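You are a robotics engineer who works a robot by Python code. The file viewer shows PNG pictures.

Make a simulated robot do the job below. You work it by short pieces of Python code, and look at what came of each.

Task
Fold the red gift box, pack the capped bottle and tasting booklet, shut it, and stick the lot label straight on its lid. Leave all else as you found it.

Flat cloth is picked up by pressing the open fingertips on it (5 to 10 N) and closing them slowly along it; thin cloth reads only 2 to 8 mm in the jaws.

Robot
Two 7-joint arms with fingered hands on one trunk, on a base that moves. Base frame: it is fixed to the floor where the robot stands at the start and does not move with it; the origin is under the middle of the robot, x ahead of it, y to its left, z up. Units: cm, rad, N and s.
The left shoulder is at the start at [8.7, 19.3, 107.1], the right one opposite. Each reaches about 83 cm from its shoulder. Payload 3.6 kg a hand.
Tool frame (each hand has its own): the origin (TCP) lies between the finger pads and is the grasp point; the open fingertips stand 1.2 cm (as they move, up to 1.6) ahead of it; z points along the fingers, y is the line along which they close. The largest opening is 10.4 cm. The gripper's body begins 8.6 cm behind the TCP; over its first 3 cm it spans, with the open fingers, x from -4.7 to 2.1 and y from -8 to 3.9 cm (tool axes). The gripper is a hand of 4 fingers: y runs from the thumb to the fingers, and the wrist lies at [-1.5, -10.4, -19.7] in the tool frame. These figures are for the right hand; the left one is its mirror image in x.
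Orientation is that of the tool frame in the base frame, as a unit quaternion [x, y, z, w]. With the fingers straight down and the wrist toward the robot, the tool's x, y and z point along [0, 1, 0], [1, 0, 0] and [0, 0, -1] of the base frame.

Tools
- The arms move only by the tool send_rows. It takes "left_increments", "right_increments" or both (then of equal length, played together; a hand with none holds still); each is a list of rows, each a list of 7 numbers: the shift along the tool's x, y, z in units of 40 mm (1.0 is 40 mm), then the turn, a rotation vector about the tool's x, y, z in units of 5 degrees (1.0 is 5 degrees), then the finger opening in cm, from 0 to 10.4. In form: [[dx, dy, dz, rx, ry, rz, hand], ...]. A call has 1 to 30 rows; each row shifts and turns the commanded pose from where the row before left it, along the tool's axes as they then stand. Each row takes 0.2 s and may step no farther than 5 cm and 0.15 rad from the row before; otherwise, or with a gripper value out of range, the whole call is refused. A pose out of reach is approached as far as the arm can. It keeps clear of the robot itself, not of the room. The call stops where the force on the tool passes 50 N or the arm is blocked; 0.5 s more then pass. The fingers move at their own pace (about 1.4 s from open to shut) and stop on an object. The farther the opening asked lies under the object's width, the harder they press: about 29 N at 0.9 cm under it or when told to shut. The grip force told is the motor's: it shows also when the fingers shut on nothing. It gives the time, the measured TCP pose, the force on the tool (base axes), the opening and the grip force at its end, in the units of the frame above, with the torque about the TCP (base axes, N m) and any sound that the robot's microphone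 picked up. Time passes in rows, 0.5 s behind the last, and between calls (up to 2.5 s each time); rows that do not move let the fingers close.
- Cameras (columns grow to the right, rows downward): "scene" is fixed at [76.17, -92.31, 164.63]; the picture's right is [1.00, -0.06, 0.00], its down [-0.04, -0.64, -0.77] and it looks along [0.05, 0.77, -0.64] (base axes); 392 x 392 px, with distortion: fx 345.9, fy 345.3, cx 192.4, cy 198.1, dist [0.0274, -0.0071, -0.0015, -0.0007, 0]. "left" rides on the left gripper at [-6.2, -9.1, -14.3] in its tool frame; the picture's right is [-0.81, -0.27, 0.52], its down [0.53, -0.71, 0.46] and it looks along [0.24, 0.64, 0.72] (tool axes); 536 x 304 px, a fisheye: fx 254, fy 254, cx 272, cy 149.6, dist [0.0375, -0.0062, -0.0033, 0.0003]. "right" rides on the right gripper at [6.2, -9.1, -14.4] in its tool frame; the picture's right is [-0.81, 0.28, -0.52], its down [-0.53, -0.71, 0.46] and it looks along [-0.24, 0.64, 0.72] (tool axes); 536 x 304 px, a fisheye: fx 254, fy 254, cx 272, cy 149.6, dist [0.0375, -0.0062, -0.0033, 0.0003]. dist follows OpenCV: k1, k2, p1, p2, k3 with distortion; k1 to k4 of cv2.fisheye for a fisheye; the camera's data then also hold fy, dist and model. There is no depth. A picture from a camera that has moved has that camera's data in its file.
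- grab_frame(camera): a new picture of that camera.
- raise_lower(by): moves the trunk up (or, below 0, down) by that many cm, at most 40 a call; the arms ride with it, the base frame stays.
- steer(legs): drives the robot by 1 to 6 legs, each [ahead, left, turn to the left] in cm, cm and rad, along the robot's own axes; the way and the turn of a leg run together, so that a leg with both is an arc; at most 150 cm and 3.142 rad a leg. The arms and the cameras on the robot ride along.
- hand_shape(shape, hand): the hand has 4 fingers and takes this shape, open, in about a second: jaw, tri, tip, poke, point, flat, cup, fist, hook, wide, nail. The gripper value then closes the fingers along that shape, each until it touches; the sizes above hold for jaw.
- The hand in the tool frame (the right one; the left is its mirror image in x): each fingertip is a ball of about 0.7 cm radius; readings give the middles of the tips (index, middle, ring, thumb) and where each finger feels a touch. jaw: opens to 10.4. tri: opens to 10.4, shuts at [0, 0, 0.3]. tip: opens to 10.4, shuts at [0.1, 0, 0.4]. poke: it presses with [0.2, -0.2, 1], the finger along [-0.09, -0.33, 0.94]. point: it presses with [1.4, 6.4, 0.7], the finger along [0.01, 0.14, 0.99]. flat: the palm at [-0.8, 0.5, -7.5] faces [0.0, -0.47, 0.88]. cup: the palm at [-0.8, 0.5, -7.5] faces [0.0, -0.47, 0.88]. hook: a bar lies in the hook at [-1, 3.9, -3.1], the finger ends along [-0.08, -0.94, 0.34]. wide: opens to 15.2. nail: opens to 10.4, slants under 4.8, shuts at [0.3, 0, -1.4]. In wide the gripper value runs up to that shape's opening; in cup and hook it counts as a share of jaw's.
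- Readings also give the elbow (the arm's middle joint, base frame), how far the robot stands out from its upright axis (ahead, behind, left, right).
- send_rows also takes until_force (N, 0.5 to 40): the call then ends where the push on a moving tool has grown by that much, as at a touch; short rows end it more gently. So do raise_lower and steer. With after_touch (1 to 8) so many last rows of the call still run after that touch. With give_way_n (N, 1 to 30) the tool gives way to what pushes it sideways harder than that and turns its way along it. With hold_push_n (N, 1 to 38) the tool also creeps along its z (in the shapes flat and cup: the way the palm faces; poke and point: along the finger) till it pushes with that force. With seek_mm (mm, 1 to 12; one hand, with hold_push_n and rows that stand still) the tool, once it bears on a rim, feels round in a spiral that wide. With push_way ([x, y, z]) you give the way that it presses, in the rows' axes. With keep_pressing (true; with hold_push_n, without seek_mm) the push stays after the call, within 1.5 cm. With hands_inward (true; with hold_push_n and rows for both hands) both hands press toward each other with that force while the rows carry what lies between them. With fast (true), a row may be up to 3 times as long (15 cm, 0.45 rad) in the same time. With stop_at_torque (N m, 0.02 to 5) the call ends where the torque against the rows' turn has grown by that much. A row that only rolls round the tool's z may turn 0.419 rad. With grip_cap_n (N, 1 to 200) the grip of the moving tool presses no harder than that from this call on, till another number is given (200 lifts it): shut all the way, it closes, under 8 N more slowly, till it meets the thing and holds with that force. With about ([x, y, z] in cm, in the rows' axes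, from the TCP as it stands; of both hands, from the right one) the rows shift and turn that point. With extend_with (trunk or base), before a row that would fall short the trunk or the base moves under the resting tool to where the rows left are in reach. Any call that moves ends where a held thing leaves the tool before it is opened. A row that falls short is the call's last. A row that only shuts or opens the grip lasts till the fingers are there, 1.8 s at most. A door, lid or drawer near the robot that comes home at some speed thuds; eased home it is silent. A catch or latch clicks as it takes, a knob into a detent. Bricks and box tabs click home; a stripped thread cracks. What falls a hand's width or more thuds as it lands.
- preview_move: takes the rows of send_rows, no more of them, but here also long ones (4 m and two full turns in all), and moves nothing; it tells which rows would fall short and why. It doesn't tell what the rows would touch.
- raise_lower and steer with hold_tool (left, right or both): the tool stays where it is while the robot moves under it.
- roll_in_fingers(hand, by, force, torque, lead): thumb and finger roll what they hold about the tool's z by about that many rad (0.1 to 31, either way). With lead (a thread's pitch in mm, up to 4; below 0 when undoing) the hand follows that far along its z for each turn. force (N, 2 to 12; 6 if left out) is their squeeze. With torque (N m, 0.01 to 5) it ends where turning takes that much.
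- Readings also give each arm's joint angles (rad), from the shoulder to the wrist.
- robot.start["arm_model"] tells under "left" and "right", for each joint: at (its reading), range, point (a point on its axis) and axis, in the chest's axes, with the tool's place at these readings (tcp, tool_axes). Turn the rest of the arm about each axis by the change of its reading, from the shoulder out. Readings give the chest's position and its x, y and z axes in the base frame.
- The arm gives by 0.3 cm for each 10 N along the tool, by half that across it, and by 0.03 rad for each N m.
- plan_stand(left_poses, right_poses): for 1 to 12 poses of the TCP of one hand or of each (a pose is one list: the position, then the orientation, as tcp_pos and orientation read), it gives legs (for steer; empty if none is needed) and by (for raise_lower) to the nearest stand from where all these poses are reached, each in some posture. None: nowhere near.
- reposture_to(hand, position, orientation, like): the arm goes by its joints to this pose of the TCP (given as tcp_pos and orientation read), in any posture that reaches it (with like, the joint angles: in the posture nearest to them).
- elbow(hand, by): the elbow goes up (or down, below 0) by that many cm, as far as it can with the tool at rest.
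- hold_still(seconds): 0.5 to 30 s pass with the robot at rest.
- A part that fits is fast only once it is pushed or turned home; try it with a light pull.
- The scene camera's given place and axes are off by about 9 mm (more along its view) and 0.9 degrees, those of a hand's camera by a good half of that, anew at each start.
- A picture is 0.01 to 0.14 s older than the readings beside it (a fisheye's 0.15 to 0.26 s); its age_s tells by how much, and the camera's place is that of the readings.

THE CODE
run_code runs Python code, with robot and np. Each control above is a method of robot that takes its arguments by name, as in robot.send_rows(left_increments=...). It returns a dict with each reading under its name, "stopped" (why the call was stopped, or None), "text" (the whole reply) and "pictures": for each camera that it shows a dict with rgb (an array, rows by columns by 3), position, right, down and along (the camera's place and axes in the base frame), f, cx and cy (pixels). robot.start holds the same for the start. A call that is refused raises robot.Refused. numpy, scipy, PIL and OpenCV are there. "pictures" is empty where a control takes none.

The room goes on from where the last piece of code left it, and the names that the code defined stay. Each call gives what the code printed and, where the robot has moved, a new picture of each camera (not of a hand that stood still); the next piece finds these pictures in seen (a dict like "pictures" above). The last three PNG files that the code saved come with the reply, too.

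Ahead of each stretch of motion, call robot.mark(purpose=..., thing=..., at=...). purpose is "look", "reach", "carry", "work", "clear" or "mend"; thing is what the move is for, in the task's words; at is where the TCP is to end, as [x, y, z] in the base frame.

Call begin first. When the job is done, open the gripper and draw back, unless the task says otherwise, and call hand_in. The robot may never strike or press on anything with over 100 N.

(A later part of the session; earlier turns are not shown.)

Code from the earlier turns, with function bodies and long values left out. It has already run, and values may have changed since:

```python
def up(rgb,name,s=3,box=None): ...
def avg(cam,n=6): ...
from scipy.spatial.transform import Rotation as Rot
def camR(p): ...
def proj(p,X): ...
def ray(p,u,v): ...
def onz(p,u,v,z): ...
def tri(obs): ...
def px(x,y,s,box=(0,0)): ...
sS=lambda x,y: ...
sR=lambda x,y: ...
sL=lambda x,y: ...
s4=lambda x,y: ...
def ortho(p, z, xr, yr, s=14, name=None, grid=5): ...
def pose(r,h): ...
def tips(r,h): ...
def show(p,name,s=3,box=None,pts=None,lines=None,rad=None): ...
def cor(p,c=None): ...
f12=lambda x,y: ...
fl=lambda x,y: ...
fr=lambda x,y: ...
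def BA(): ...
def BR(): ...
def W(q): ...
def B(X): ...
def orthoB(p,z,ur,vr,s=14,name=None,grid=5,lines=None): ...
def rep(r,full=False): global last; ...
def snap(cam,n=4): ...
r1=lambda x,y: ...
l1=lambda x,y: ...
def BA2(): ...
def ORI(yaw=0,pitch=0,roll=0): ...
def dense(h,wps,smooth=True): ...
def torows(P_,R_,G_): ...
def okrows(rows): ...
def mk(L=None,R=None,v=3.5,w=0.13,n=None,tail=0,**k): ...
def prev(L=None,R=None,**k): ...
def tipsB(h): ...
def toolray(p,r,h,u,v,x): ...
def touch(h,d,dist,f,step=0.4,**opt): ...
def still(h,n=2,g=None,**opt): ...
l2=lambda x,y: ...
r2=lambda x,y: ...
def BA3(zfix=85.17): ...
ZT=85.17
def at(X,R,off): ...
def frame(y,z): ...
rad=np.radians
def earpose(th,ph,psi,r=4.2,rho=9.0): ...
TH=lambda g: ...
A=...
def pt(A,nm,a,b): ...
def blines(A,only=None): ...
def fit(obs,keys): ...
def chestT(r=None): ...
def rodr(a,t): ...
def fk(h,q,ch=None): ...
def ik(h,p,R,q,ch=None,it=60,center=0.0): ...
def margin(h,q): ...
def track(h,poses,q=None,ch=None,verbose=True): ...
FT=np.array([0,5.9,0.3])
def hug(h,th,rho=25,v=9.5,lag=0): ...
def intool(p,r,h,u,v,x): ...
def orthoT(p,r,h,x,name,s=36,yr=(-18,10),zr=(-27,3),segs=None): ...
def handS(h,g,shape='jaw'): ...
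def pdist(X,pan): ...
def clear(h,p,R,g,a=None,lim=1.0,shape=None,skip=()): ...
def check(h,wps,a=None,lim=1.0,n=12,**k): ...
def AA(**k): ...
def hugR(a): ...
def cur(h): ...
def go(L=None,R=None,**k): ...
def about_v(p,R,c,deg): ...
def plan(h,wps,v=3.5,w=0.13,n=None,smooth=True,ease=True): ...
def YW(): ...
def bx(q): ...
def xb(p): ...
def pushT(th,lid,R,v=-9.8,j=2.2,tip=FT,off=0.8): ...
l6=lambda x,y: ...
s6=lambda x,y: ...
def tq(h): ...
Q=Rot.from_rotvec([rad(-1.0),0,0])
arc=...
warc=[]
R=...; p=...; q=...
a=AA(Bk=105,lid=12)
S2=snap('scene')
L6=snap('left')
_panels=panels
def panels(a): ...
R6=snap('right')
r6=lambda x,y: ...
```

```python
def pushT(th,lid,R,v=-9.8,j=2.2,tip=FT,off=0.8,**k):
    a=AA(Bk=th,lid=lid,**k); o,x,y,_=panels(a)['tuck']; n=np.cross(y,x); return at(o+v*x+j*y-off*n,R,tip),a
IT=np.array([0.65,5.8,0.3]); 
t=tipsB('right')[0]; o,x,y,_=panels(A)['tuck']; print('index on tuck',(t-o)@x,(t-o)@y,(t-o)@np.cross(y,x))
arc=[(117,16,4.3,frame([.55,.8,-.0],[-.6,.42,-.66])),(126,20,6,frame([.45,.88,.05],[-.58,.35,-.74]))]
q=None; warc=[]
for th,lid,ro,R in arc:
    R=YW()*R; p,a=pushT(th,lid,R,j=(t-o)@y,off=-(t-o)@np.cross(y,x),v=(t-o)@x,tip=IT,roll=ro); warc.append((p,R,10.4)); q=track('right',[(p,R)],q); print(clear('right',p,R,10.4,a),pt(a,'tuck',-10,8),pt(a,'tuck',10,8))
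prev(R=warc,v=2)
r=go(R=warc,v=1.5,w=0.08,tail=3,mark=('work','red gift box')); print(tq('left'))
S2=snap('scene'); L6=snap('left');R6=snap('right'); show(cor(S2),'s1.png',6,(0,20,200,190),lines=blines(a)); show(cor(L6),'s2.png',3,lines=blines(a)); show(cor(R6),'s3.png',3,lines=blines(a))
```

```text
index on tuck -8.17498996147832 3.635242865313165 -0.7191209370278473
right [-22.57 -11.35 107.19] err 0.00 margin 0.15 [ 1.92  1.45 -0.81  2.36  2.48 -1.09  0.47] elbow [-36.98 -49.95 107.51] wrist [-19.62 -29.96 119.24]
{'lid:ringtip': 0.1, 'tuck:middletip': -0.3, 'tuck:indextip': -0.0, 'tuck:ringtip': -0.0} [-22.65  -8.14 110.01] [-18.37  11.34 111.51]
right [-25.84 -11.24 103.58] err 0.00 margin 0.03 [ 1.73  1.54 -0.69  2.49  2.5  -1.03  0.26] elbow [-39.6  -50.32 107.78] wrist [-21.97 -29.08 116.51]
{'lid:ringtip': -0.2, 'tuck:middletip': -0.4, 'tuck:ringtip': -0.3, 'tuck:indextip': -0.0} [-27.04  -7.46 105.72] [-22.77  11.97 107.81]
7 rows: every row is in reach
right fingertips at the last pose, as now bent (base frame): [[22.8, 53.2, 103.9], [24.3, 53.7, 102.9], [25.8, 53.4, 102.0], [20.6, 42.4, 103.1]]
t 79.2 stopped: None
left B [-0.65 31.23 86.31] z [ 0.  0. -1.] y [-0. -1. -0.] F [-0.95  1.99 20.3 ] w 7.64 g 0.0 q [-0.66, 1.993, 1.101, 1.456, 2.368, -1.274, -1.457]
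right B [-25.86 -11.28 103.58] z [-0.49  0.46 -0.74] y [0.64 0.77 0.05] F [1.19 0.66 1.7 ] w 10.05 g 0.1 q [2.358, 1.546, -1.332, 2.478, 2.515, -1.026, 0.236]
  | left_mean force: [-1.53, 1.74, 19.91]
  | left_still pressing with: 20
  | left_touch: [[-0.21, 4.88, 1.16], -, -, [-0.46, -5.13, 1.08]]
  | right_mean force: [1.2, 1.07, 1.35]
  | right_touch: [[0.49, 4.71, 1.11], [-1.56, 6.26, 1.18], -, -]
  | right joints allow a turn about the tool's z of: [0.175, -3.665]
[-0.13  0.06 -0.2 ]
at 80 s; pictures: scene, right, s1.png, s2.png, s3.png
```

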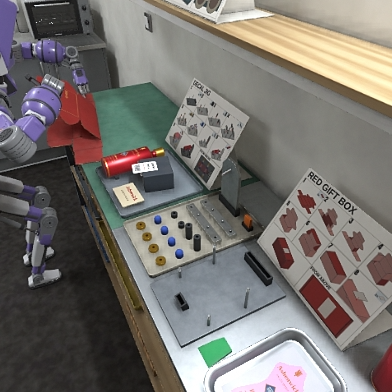

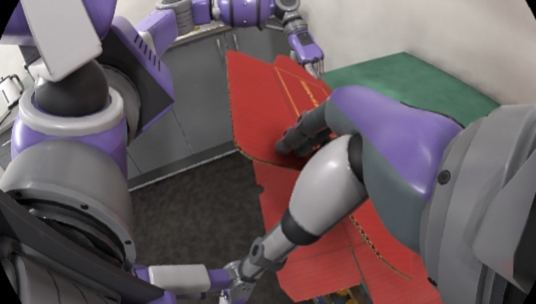

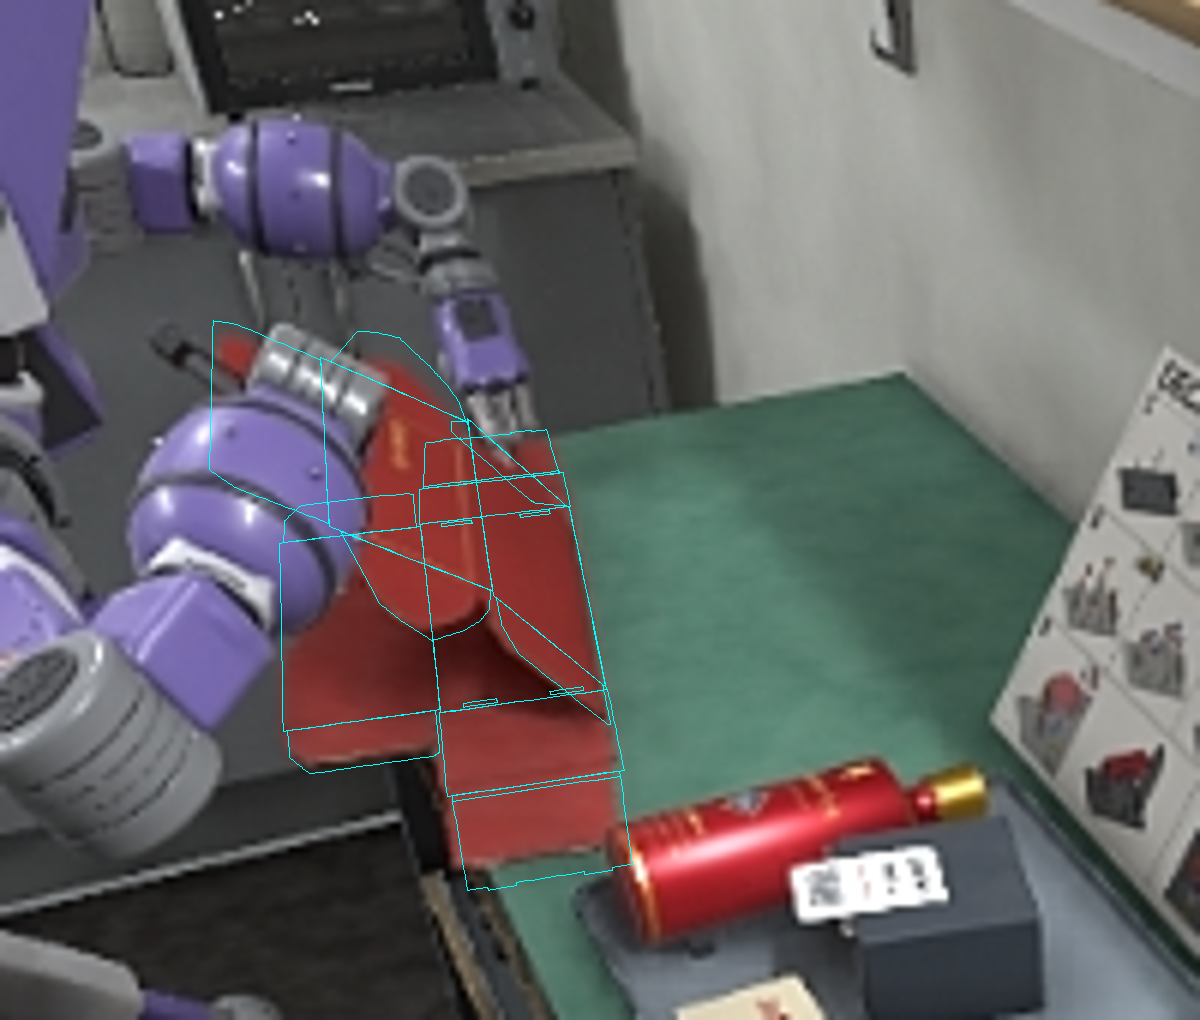

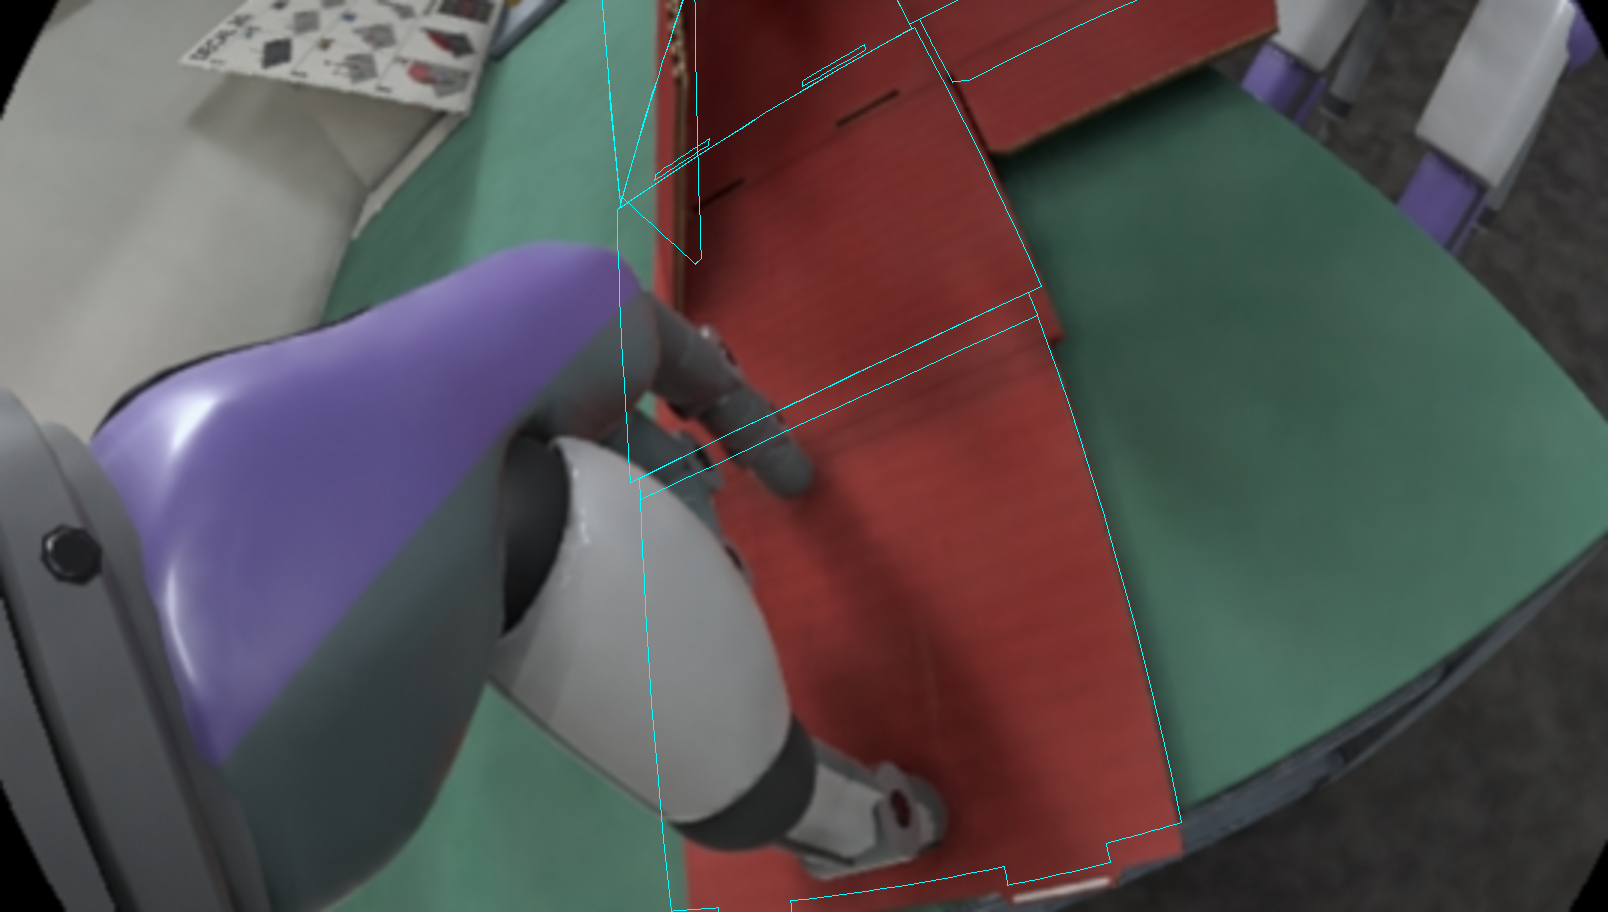

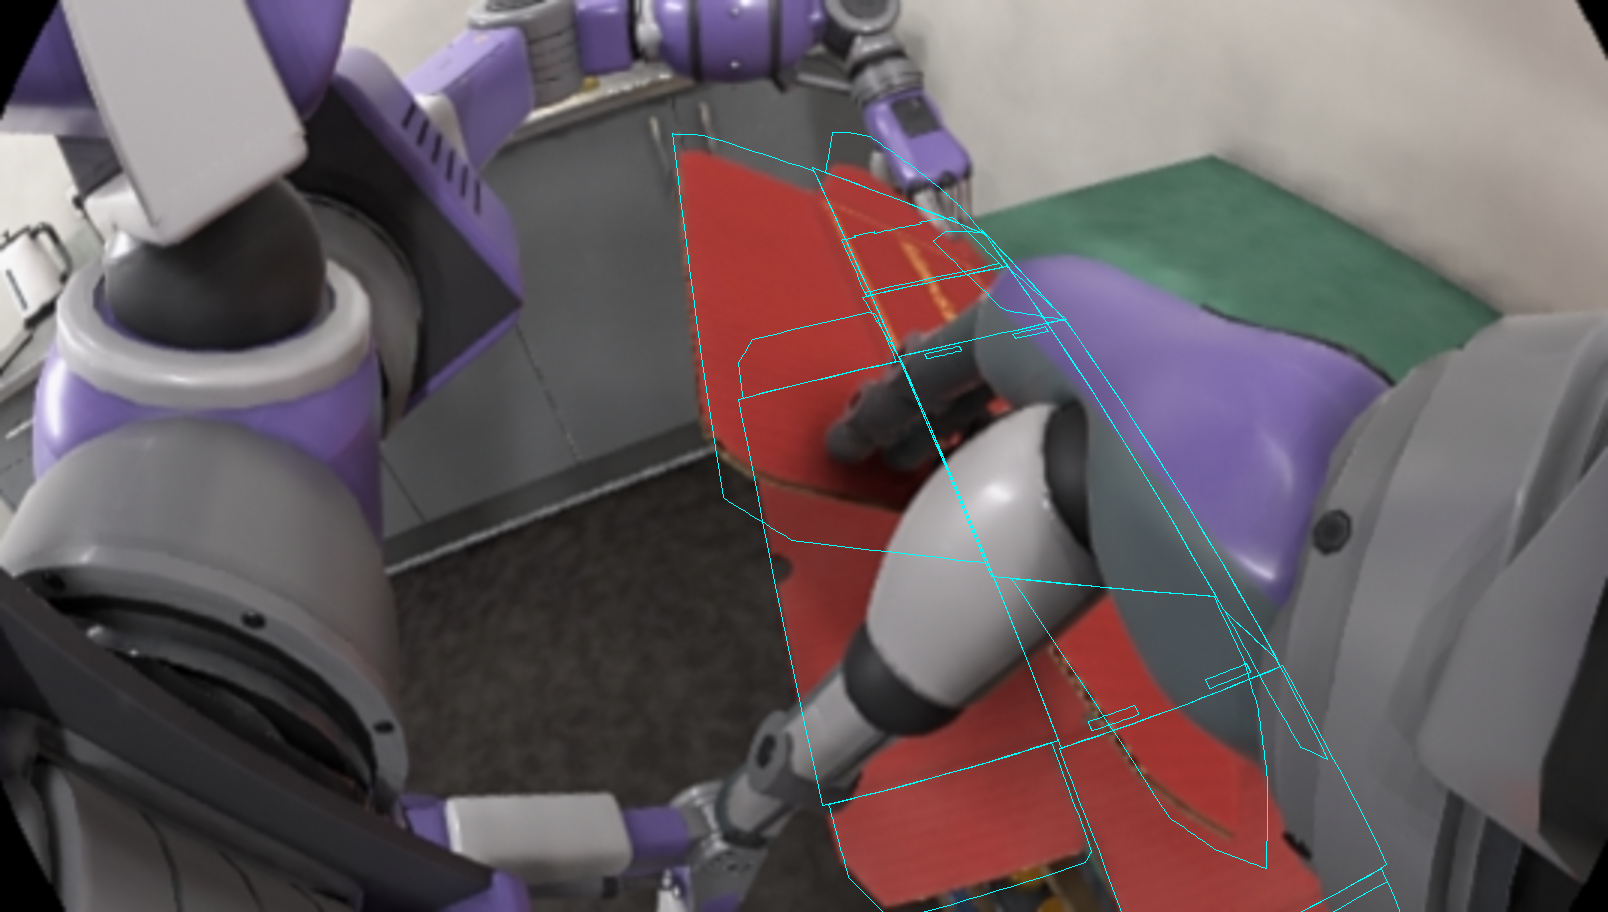

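```python
A.update(roll=0,oL=0,sL=0,iL=0,oR=0,BL=30,tuck=0,du=-8.1,dv=0.9,yaw=-12.9)
back=[(116,13,frame([.55,.8,-.0],[-.6,.42,-.66]),-8.8),(104,6,frame([.66,.68,-.1],[-.6,.55,-.55]),-10.2),(95,3,frame([.72,.6,-.15],[-.55,.65,-.5]),-12.5),(93,2,frame([.75,.58,-.1],[-.55,.65,-.5]),-18)]
wb=[]
for th,lid,R,v in back:
    R=YW()*R; p,a=pushT(th,lid,R,j=4.0,off=0.8,v=v,tip=IT); wb.append((p,R,10.4)); print(p,clear('right',p,R,10.4,AA(Bk=th if th>94 else 88,lid=lid)))
wb.append(([-19,-20,110],ORI(35,15,25),7))
print(clear('right',*wb[-1],AA(Bk=90,lid=2),lim=3))
prev(R=wb,v=2.5)
r=go(R=wb,v=2.4,w=0.11,tail=1,mark=('clear','red gift box')); print(tq('left'))
A.update(Bk=90,lid=2)
S2=snap('scene'); L6=snap('left');R6=snap('right'); show(cor(S2),'s1.png',6,(0,20,200,190),lines=blines(A)); show(cor(L6),'s2.png',3,lines=blines(A)); show(cor(R6),'s3.png',3,lines=blines(A))
```

```text
[-21.86 -10.25 107.93] {'lid:ringtip': 0.5, 'tuck:middletip': -0.1, 'tuck:indextip': 0.0, 'tuck:ringtip': 0.2}
[-16.23 -12.31 111.52] {'lid:ringtip': 0.8, 'tuck:indextip': 0.1, 'tuck:middletip': 0.1, 'tuck:ringtip': 0.5}
[-12.3  -14.96 112.63] {'tuck:indextip': 0.1, 'tuck:middletip': 0.3}
[-12.3  -20.67 112.57] {}
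{}
17 rows: every row is in reach
right fingertips at the last pose, as now bent (base frame): [[34.5, 47.6, 111.0], [36.4, 47.5, 110.6], [37.8, 46.5, 110.2], [28.7, 38.5, 108.4]]
t 85.1 stopped: None
left B [-0.67 31.22 86.33] z [ 0.  0. -1.] y [-0.01 -1.   -0.  ] F [ 0.34  2.6  21.8 ] w 7.99 g 0.0 q [-0.654, 1.993, 1.103, 1.456, 2.37, -1.283, -1.456]
right B [-18.94 -20.02 110.02] z [-0.02  0.48 -0.87] y [0.86 0.46 0.23] F [ 0.28 -0.57  0.1 ] w 7.12 g 0.0 q [2.506, 1.703, -1.122, 2.34, 2.272, -1.164, 0.408]
  | left_still pressing with: 20
  | left_touch: [[-0.12, 4.88, 1.07], -, -, [-0.35, -5.14, 1.07]]
  | right joints allow a turn about the tool's z of: [1.745, -2.793]
[-0.13  0.02 -0.18]
at 85 s; pictures: scene, right, left, s1.png, s2.png, s3.png
```

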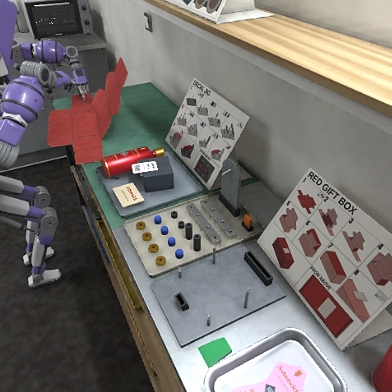

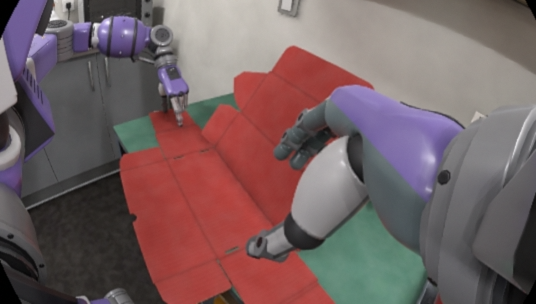

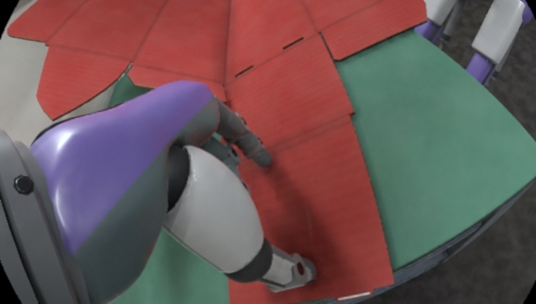

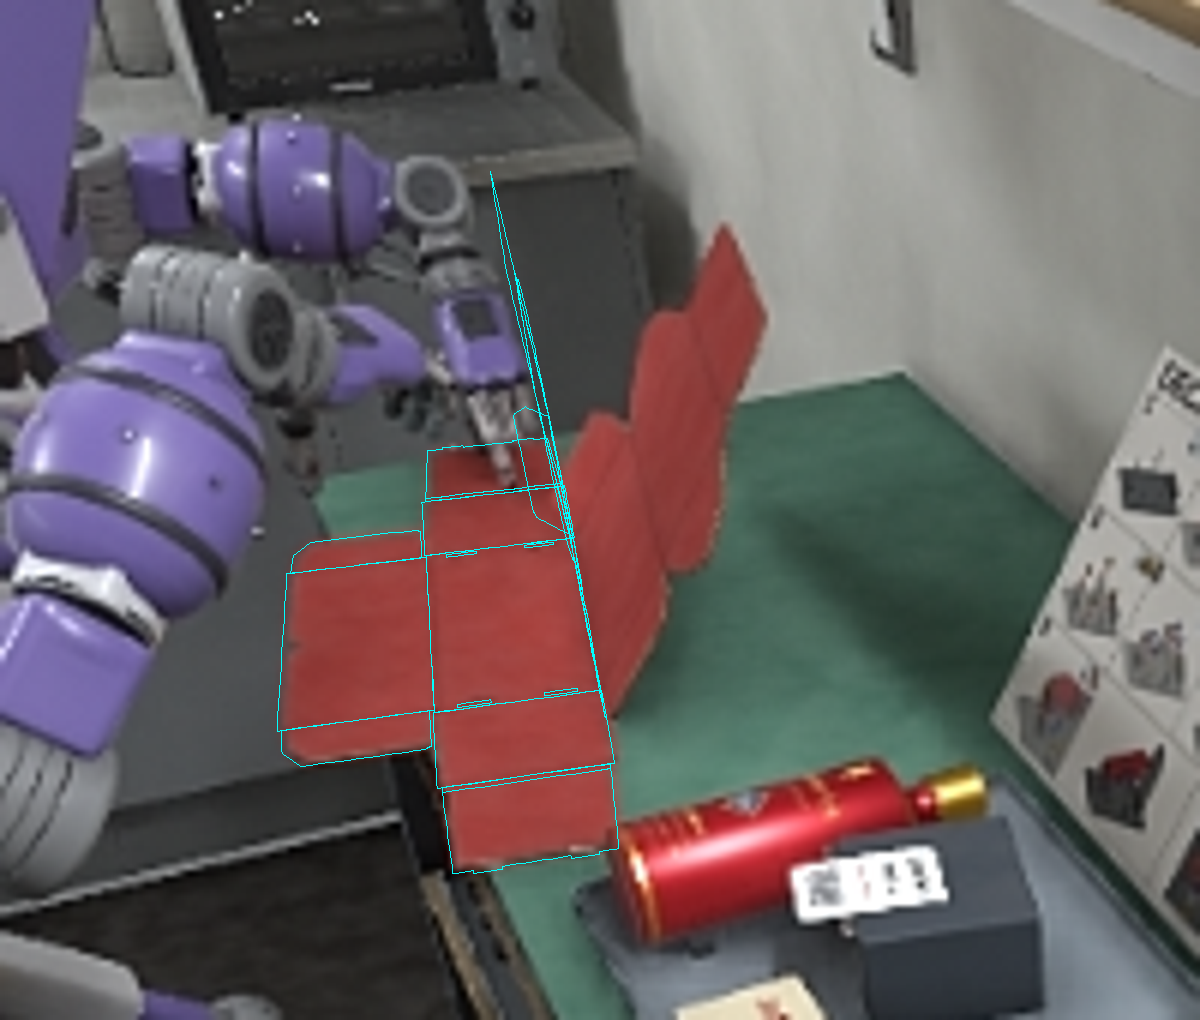

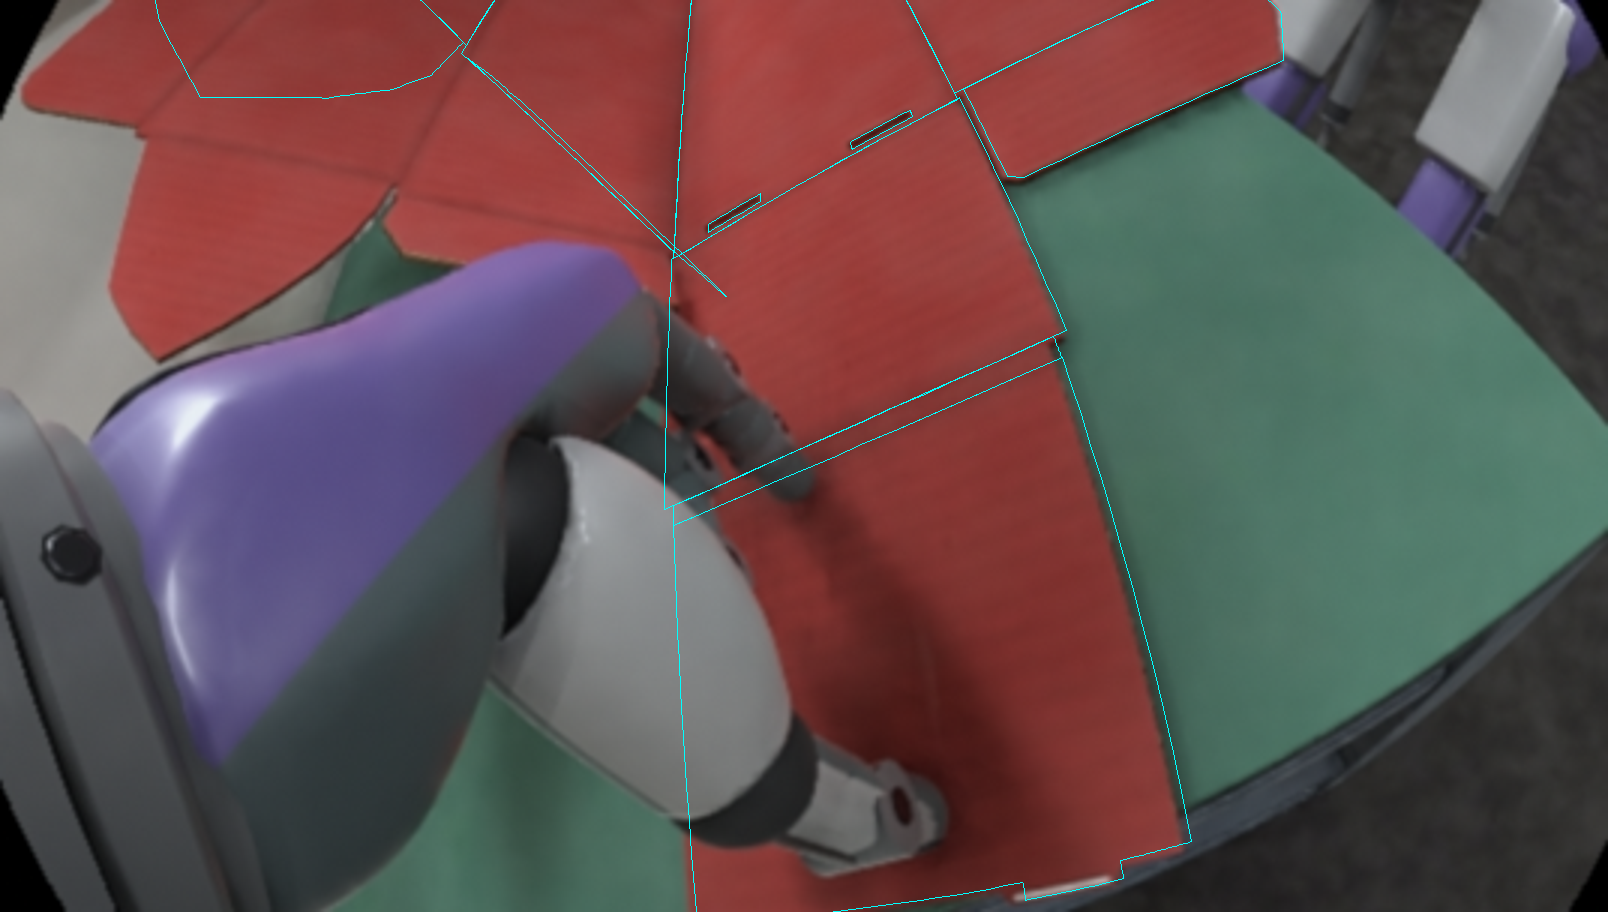

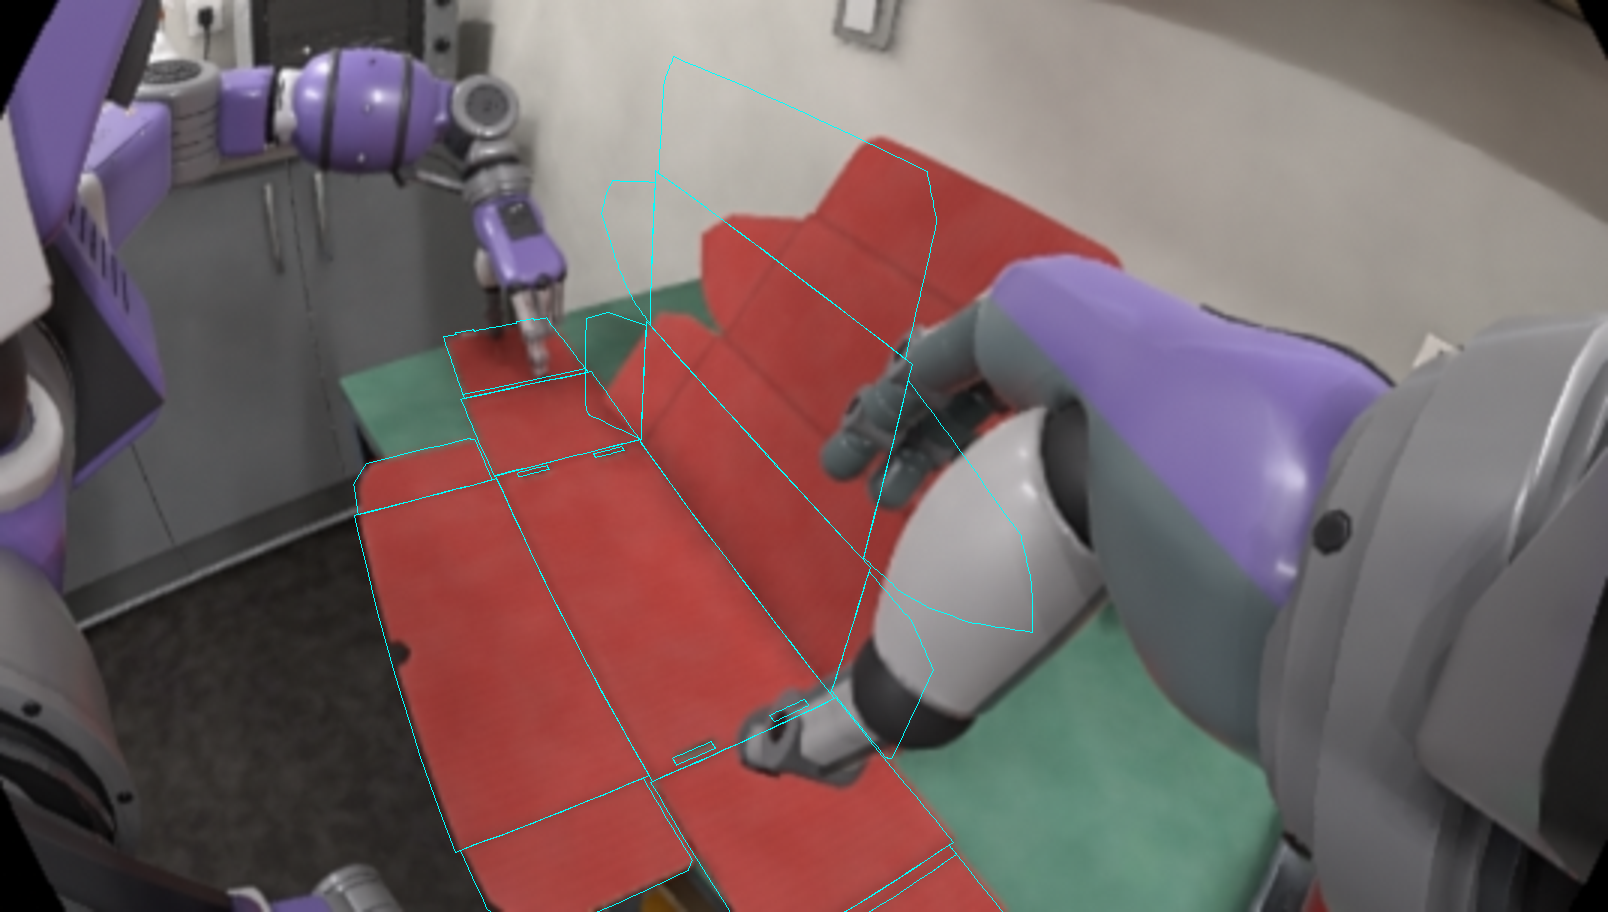

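```python
r6=lambda x,y:(R6,*px(x,y,3))
A.update(Bk=56,lid=0,BL=20)
fit([(*l6(735,212),'slot11',0,0),(*l6(882,129),'slot1-1',0,0),(*l6(1060,340),'oL',-6.3,11.45),(*l6(394,189),'B',13.5,11.35),(*l6(137,133),'lid',13.18,11.9),(*l6(158,361),'dL',5.15,10.25),(*l6(404,253),'BL',9.55,5.9),(*l6(1281,62),'FL',9.55,5.9),
 (*s6(456,866),'iR',-5.55,11.05),(*s6(724,224),'tuck',11.6,8),(*r6(722,337),'B',13.5,11.35),(*r6(815,215),'lid',13.18,11.9),(*r6(694,753),'slot-1-1',0,0),(*r6(657,316),'BL',9.55,5.9)],['du','dv','yaw','Bk','lid','BL','tuck'])
show(cor(S2),'s1.png',6,(0,20,200,190),lines=blines(A)); show(cor(R6),'s3.png',3,lines=blines(A))
```

```text
{'du': -8.13, 'dv': 0.88, 'yaw': -13.27, 'Bk': 55.26, 'lid': 1.86, 'BL': 21.59, 'tuck': 5.68} res [-0.8  0.4 -0.9  0.4  0.5 -2.1  0.3  0.1 -0.4  1.3  1.2 -1.1 -1.8 -0.2  0.4  0.4 -1.2  1.4  0.3 -1.1  0.2 -1.  -1.1 -0.9 -0.4  0.4  1.2 -2.1]
at 85 s; pictures: s1.png, s3.png
```

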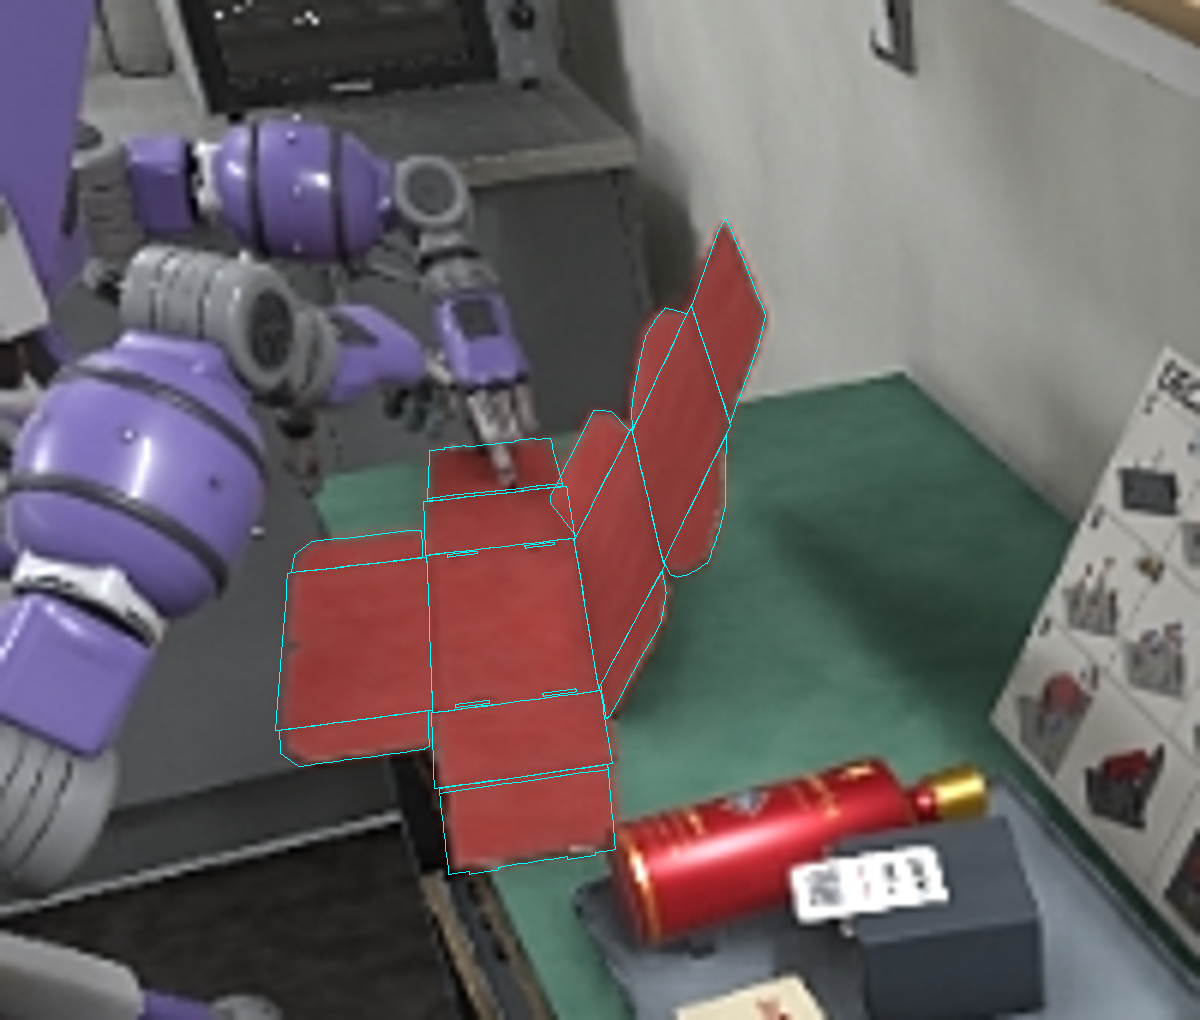

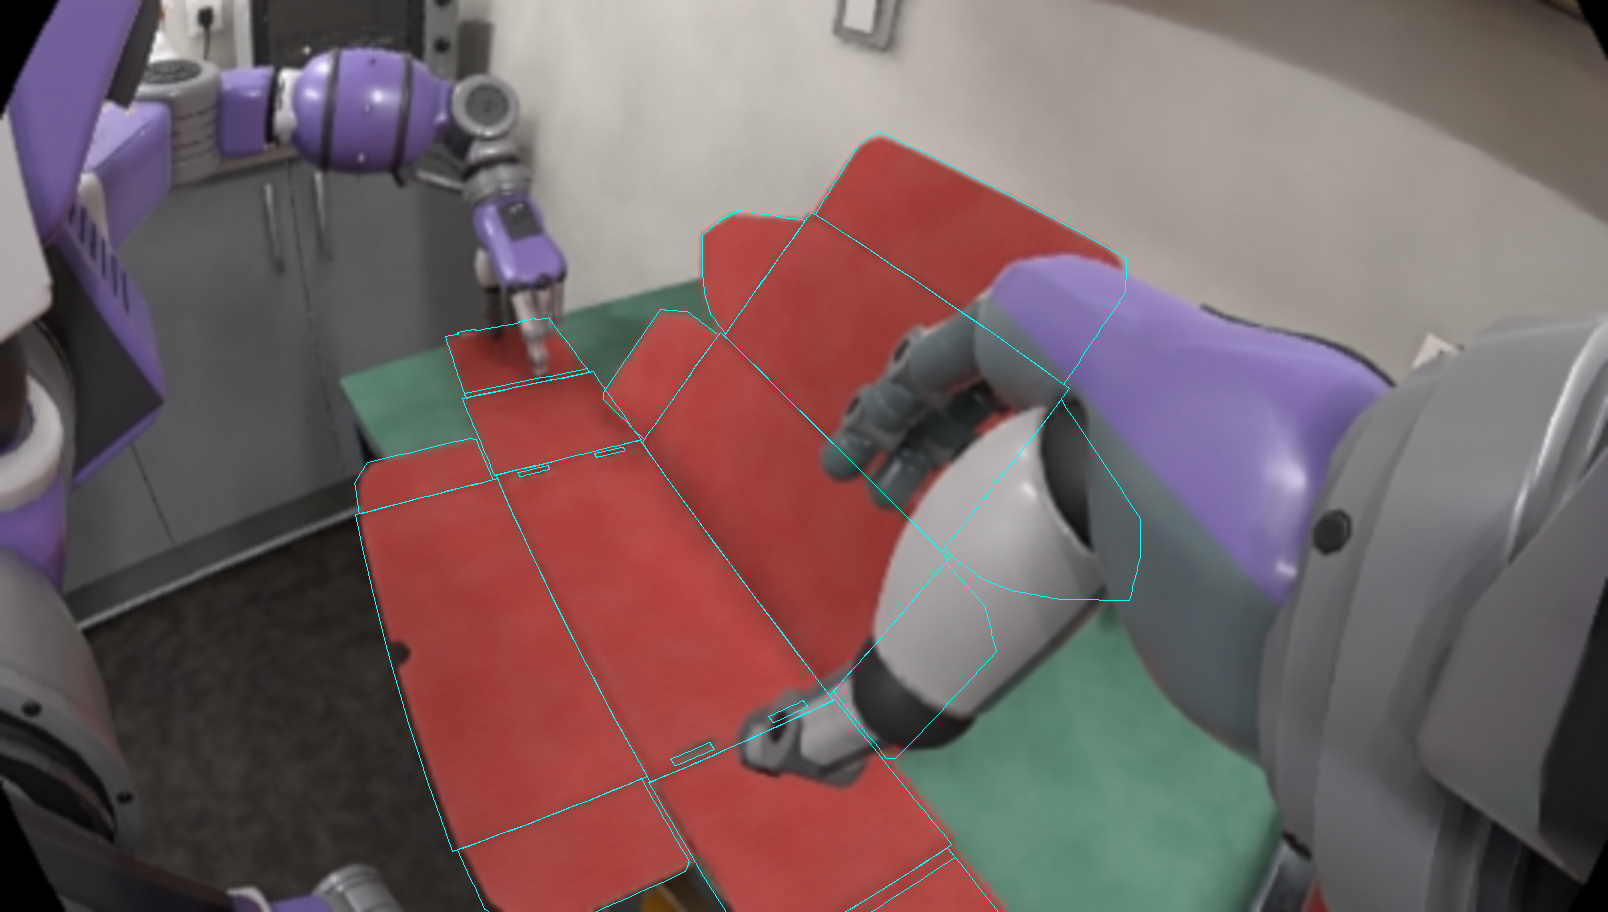

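```python
def onchain(th,lid,rho,v,off,**k):
    a=AA(Bk=th,lid=lid,tuck=3,**k); P=panels(a)
    nm,j=('B',rho) if rho<=11.35 else (('lid',rho-11.35) if rho<=23.25 else ('tuck',rho-23.25))
    o,x,y,_=P[nm]; return o+v*x+j*y-off*np.cross(y,x),a
def TIPS(g): return np.array([0.62,0.7+5.1*g/10.4,0.35])
seq=[(55,2,27.3,-17,2.0,hugR(60),10.4),(55,2,27.3,-9.5,1.2,hugR(60),10.4),(68,4,27,-9,0.8,hugR(72),10.4),(82,6,27,-9,.8,frame([.95,.12,-.25],[-.15,1,-.1]),10.4),(96,9,27,-8.7,.8,frame([.8,.45,-.2],[-.5,.75,-.35]),10.4),
(109,12,26.5,-8.2,.8,frame([.64,.7,-.08],[-.6,.52,-.58]),10.4),(123,12,22,-7.5,.8,frame([.35,.92,.1],[-.5,.3,-.8]),9),(137,5,16,-6.5,.8,frame([.15,.97,.2],[-.3,.25,-.92]),7),(152,0,10.6,-5.5,.8,frame([.05,.97,.22],[-.15,.25,-.95]),5),(168,-3,10.2,-5,.8,frame([.0,.97,.22],[-.05,.25,-.95]),5)]
wf=[([-8,-24,111],ORI(15,0,55),10.4)]; q=track('right',wf,verbose=False)
for th,lid,rho,v,off,R,g in seq:
    R=YW()*R; X,a=onchain(th,lid,rho,v,off,BL=0); p=at(X,R,TIPS(g)); wf.append((p,R,g)); q=track('right',[(p,R)],q); print('   ',th,clear('right',p,R,g,a,lim=.6),'L',clear('left',*cur('left'),7.5,a,lim=2,skip=('iL','sL','oL')))
check('right',wf[:3],n=8)
```

```text
right [  5.04 -20.05 109.32] err 0.00 margin 0.57 [ 1.74  1.35 -0.87  1.94  1.92 -0.64  1.67] elbow [-33.92 -49.06 104.7 ] wrist [ -9.02 -37.   113.25]
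    55 {} L {'table:indextip': 0.3}
right [  6.08 -12.59 109.72] err 0.00 margin 0.49 [ 1.76  1.14 -0.84  2.02  1.51 -0.7   2.07] elbow [-28.55 -46.69 102.66] wrist [ -7.98 -29.54 113.65]
    55 {'lid:ring': -0.2, 'lid:ringtip': -0.2, 'dR:ring': 0.5, 'dR:ringtip': 0.5, 'tuck:indextip': -0.6, 'tuck:ringtip': -0.4, 'tuck:index': -0.1, 'tuck:ring': -0.0, 'tuck:middletip': 0.5} L {'table:indextip': 0.3}
right [ -0.38 -10.56 111.63] err 0.00 margin 0.20 [ 1.51  1.2  -0.55  2.31  1.21 -0.69  2.24] elbow [-31.4  -47.67 100.88] wrist [-15.03 -27.36 113.43]
    68 {'lid:ringtip': -0.5, 'lid:ring': -0.4, 'dR:ring': 0.3, 'dR:ringtip': 0.3, 'tuck:ringtip': -0.8, 'tuck:indextip': -0.7, 'tuck:index': -0.4, 'tuck:ring': -0.4, 'tuck:middletip': 0.0} L {'table:indextip': 0.3}
right [ -7.27  -9.72 112.97] err 0.00 margin 0.10 [ 1.52  1.35 -0.46  2.42  1.55 -0.66  2.  ] elbow [-35.12 -49.33 104.02] wrist [-19.33 -28.29 116.1 ]
    82 {'lid:ringtip': -0.3, 'lid:ring': 0.3, 'tuck:ringtip': -0.8, 'tuck:indextip': -0.5, 'tuck:index': -0.5, 'tuck:middletip': -0.3, 'tuck:ring': 0.1} L {'table:indextip': 0.3}
right [-14.03 -10.03 112.55] err 0.00 margin 0.25 [ 1.51  1.15 -0.22  2.26  2.06 -1.16  1.36] elbow [-30.7  -47.38 100.89] wrist [-17.58 -30.63 120.52]
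    96 {'lid:ringtip': 0.0, 'tuck:ringtip': -0.6, 'tuck:middletip': -0.4, 'tuck:indextip': 0.1} L {'table:indextip': 0.3}
right [-19.18  -9.71 109.34] err 0.00 margin 0.21 [ 1.52  1.06 -0.2   2.3   2.14 -1.34  1.02] elbow [-28.7  -46.12  99.56] wrist [-18.19 -29.09 120.47]
    109 {'lid:ringtip': 0.0, 'tuck:middletip': -0.2, 'tuck:ringtip': -0.0, 'tuck:indextip': 0.1} L {'table:indextip': 0.3}
right [-18.92  -9.4  102.1 ] err 0.00 margin 0.21 [ 1.47  1.02 -0.35  2.31  2.09 -1.35  0.41] elbow [-28.14 -45.29  97.8 ] wrist [-15.46 -26.63 115.94]
    123 {'lid:indextip': 0.1, 'lid:middletip': 0.3} L {'table:indextip': 0.3}
right [-15.65  -8.27  95.65] err 0.00 margin 0.22 [ 1.43  1.01 -0.52  2.3   1.91 -1.26  0.02] elbow [-28.02 -44.78  96.62] wrist [-13.54 -24.31 111.09]
    137 {'lid:indextip': 0.0, 'lid:middletip': 0.5, 'dR:thumbtip': -0.7, 'dR:thumb': -0.1} L {'table:indextip': 0.3}
right [-12.34  -7.01  90.31] err 0.00 margin 0.25 [ 1.39  0.98 -0.66  2.26  1.73 -1.15 -0.21] elbow [-27.88 -44.07  95.16] wrist [-12.01 -22.6  106.35]
    152 {'B:thumbtip': -0.4, 'B:indextip': 0.0, 'B:thumb': 0.4, 'B:middletip': 0.5, 'lid:indextip': 0.3} L {'table:indextip': 0.3}
right [-12.89  -6.35  87.58] err 0.00 margin 0.18 [ 1.35  1.01 -0.73  2.33  1.61 -1.04 -0.26] elbow [-29.05 -44.64  94.95] wrist [-13.94 -21.62 103.89]
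    168 {'base:thumbtip': 0.6, 'B:thumbtip': -0.5, 'B:indextip': 0.0, 'B:middletip': 0.3, 'B:thumb': 0.4} L {'table:indextip': 0.3}
0 [-18.94 -20.02 110.02] err 0.0 mar 0.17 {}
1 [-14.15 -22.34 110.61] err 0.0 mar 0.38 {}
2 [ -9.83 -23.8  110.96] err 0.0 mar 0.49 {}
3 [ -6.07 -23.94 110.93] err 0.0 mar 0.48 {}
4 [ -2.39 -23.52 110.52] err 0.0 mar 0.52 {}
5 [  0.97 -22.67 109.95] err 0.0 mar 0.60 {}
6 [  3.64 -21.4  109.47] err 0.0 mar 0.64 {}
7 [  5.27 -19.46 109.33] err 0.0 mar 0.57 {}
8 [  6.08 -12.59 109.72] err 0.0 mar 0.49 {'lid:ring': -0.2, 'lid:ringtip': -0.2, 'dR:ring': 0.5, 'dR:ringtip': 0.5, 'tuck:indextip': -0.3, 'tuck:ringtip': -0.3, 'tuck:index': -0.1, 'tuck:ring': 0.0, 'tuck:middletip': 0.7}
at 85 s; pictures: none, as the robot has not moved
```

```python
seq=[(55,2,27.8,-17,2.2,hugR(60),10.4),(55,2,27.8,-9.5,1.6,hugR(60),10.4),(68,4,27.3,-9,1.3,hugR(72),10.4),(82,6,27,-9,1.2,frame([.92,.25,-.25],[-.3,.95,-.15]),10.4),(96,9,27,-8.7,1.1,frame([.75,.58,-.2],[-.58,.6,-.45]),10.4),
(108,12,26.5,-8.2,.9,frame([.42,.88,-.12],[-.6,.2,-.75]),10),(118,14,25,-7.5,.9,frame([0,1,-.1],[-.52,-.08,-.85]),8),(133,7,17.5,-6.5,.9,frame([0,1,-.08],[-.35,-.08,-.95]),6),(151,0,10.6,-5.5,.85,frame([0,1,-.06],[-.2,-.06,-.97]),5),(168,-3,10.2,-5,.85,frame([0,1,-.03],[-.1,-.03,-.98]),5)]
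wf=[([-8,-24,111],ORI(15,0,55),10.4)]; q=track('right',wf,verbose=False)
for th,lid,rho,v,off,R,g in seq:
    R=YW()*R; X,a=onchain(th,lid,rho,v,off,BL=0); p=at(X,R,TIPS(g)); wf.append((p,R,g)); q=track('right',[(p,R)],q); print('   ',th,clear('right',p,R,g,a,lim=.6))
prev(R=wf[:8]); prev(R=wf)
```

```text
right [  5.45 -20.15 109.65] err 0.00 margin 0.59 [ 1.75  1.33 -0.86  1.92  1.91 -0.66  1.67] elbow [-33.46 -48.91 104.58] wrist [ -8.61 -37.1  113.58]
    55 {}
right [  6.66 -12.73 109.95] err 0.00 margin 0.52 [ 1.77  1.13 -0.84  1.99  1.52 -0.71  2.04] elbow [-28.12 -46.46 102.6 ] wrist [ -7.4  -29.67 113.88]
    55 {'lid:ring': 0.4, 'lid:ringtip': 0.4, 'tuck:indextip': -0.2, 'tuck:index': -0.0, 'tuck:ringtip': 0.0, 'tuck:ring': 0.2}
right [  0.17 -10.69 111.79] err 0.00 margin 0.23 [ 1.53  1.19 -0.56  2.29  1.23 -0.69  2.22] elbow [-31.07 -47.54 100.91] wrist [-14.48 -27.49 113.6 ]
    68 {'lid:ring': -0.3, 'lid:ringtip': -0.3, 'dR:ring': 0.5, 'dR:ringtip': 0.5, 'tuck:indextip': -0.6, 'tuck:index': -0.6, 'tuck:ring': -0.5, 'tuck:ringtip': -0.5, 'tuck:middletip': 0.5}
right [ -6.85 -10.67 113.  ] err 0.00 margin 0.26 [ 1.49  1.26 -0.39  2.26  1.87 -0.8   1.59] elbow [-33.14 -48.55 102.28] wrist [-15.86 -30.71 117.16]
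    82 {'lid:ringtip': 0.1, 'tuck:ringtip': -0.1, 'tuck:middletip': 0.1, 'tuck:indextip': 0.4, 'tuck:ring': 0.5, 'tuck:index': 0.5}
right [-13.35 -10.93 112.68] err 0.00 margin 0.42 [ 1.71  1.04 -0.36  2.09  2.12 -1.37  1.17] elbow [-26.88 -45.62 101.77] wrist [-13.73 -30.82 122.9 ]
    96 {'lid:ringtip': 0.6, 'tuck:middletip': 0.1, 'tuck:ringtip': 0.3, 'tuck:indextip': 0.4}
right [-17.16 -10.89 109.98] err 0.00 margin 0.45 [ 1.97  0.96 -0.63  2.04  2.24 -1.56  0.66] elbow [-23.63 -43.85 105.24] wrist [-12.1  -26.41 125.27]
    108 {'tuck:indextip': 0.2, 'tuck:middletip': 0.5}
right [-17.71  -9.3  106.33] err 0.00 margin 0.38 [ 2.06  0.83 -0.84  1.97  2.29 -1.62  0.23] elbow [-20.18 -40.8  106.13] wrist [ -8.55 -20.6  123.31]
    118 {'lid:middletip': 0.5, 'tuck:indextip': 0.1, 'tuck:middletip': 0.5}
right [-15.28  -7.83  98.53] err 0.00 margin 0.42 [ 2.    0.87 -0.99  2.1   2.06 -1.46  0.07] elbow [-21.06 -41.58 104.61] wrist [ -9.32 -18.38 117.33]
    133 {'lid:indextip': 0.1}
right [-12.04  -7.07  91.46] err 0.00 margin 0.38 [ 1.9   0.89 -1.1   2.13  1.81 -1.32 -0.06] elbow [-21.63 -41.77 102.28] wrist [ -8.85 -17.33 111.09]
    151 {'B:indextip': 0.1, 'B:middletip': 0.5, 'lid:indextip': 0.3}
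right [-12.87  -6.37  88.5 ] err 0.00 margin 0.26 [ 1.84  0.92 -1.13  2.25  1.65 -1.22 -0.04] elbow [-22.78 -42.55 101.16] wrist [-11.72 -16.76 108.28]
    168 {'B:indextip': 0.1, 'B:middletip': 0.2, 'B:thumbtip': 0.4}
34 rows: every row is in reach
right fingertips at the last pose, as now bent (base frame): [[27.2, 57.3, 105.9], [28.6, 57.5, 105.0], [30.2, 57.9, 104.5], [29.5, 49.1, 106.5]]
40 rows: every row is in reach
right fingertips at the last pose, as now bent (base frame): [[30.4, 62.0, 88.0], [32.1, 62.4, 87.9], [33.6, 62.8, 88.1], [32.8, 53.9, 88.3]]
at 85 s; pictures: scene
```

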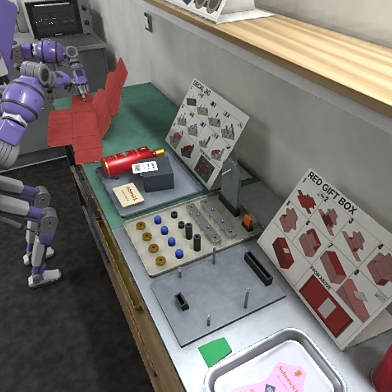

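```python
r=go(R=wf[:3],v=3.3,w=0.14,mark=('reach','red gift box'))
if not r['stopped']: r=go(R=wf[3:8],v=2.4,w=0.125,mark=('work','red gift box'))
print(tq('left'))
a=AA(Bk=118,lid=14,BL=10)
S2=snap('scene'); L6=snap('left');R6=snap('right'); show(cor(S2),'s1.png',6,(0,20,200,190),lines=blines(a)); show(cor(R6),'s3.png',3,lines=blines(a))
```

```text
t 89.6 stopped: None
left B [-0.62 31.19 86.3 ] z [ 0.    0.01 -1.  ] y [-0.01 -1.   -0.01] F [ 1.    0.96 20.4 ] w 7.5 g 0.1 q [-0.667, 1.998, 1.098, 1.452, 2.368, -1.272, -1.459]
right B [  6.64 -12.72 110.03] z [0.22 0.98 0.  ] y [ 0.85 -0.19 -0.5 ] F [-0.25 -0.54  0.1 ] w 10.13 g 0.1 q [2.269, 1.211, -1.473, 1.986, 1.663, -0.466, 2.019]
  | left_still pressing with: 20
  | left_touch: [[-0.15, 4.91, 1.15], -, -, [-0.36, -5.11, 1.08]]
  | right joints allow a turn about the tool's z of: [2.094, -0.349]
t 94.3 stopped: None
left B [-0.65 31.13 86.42] z [ 0. -0. -1.] y [-0. -1.  0.] F [ 0.48  2.43 21.2 ] w 7.74 g 0.1 q [-0.668, 1.998, 1.1, 1.45, 2.372, -1.271, -1.463]
right B [-17.71  -9.21 106.19] z [-0.53  0.04 -0.85] y [ 0.24  0.97 -0.1 ] F [-0.2  -1.12 -0.3 ] w 6.76 g 0.1 q [2.306, 0.927, -1.201, 1.976, 2.407, -1.464, 0.079]
  | left_still pressing with: 20
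  | left_touch: [[-0.23, 4.96, 1.11], -, -, [-0.52, -5.02, 1.12]]
  | right_touch: [[0.97, 4.82, 1.04], -, -, -]
  | right joints allow a turn about the tool's z of: [2.269, -1.571]
[-0.14  0.03 -0.1 ]
at 94 s; pictures: scene, right, left, s1.png, s3.png
```

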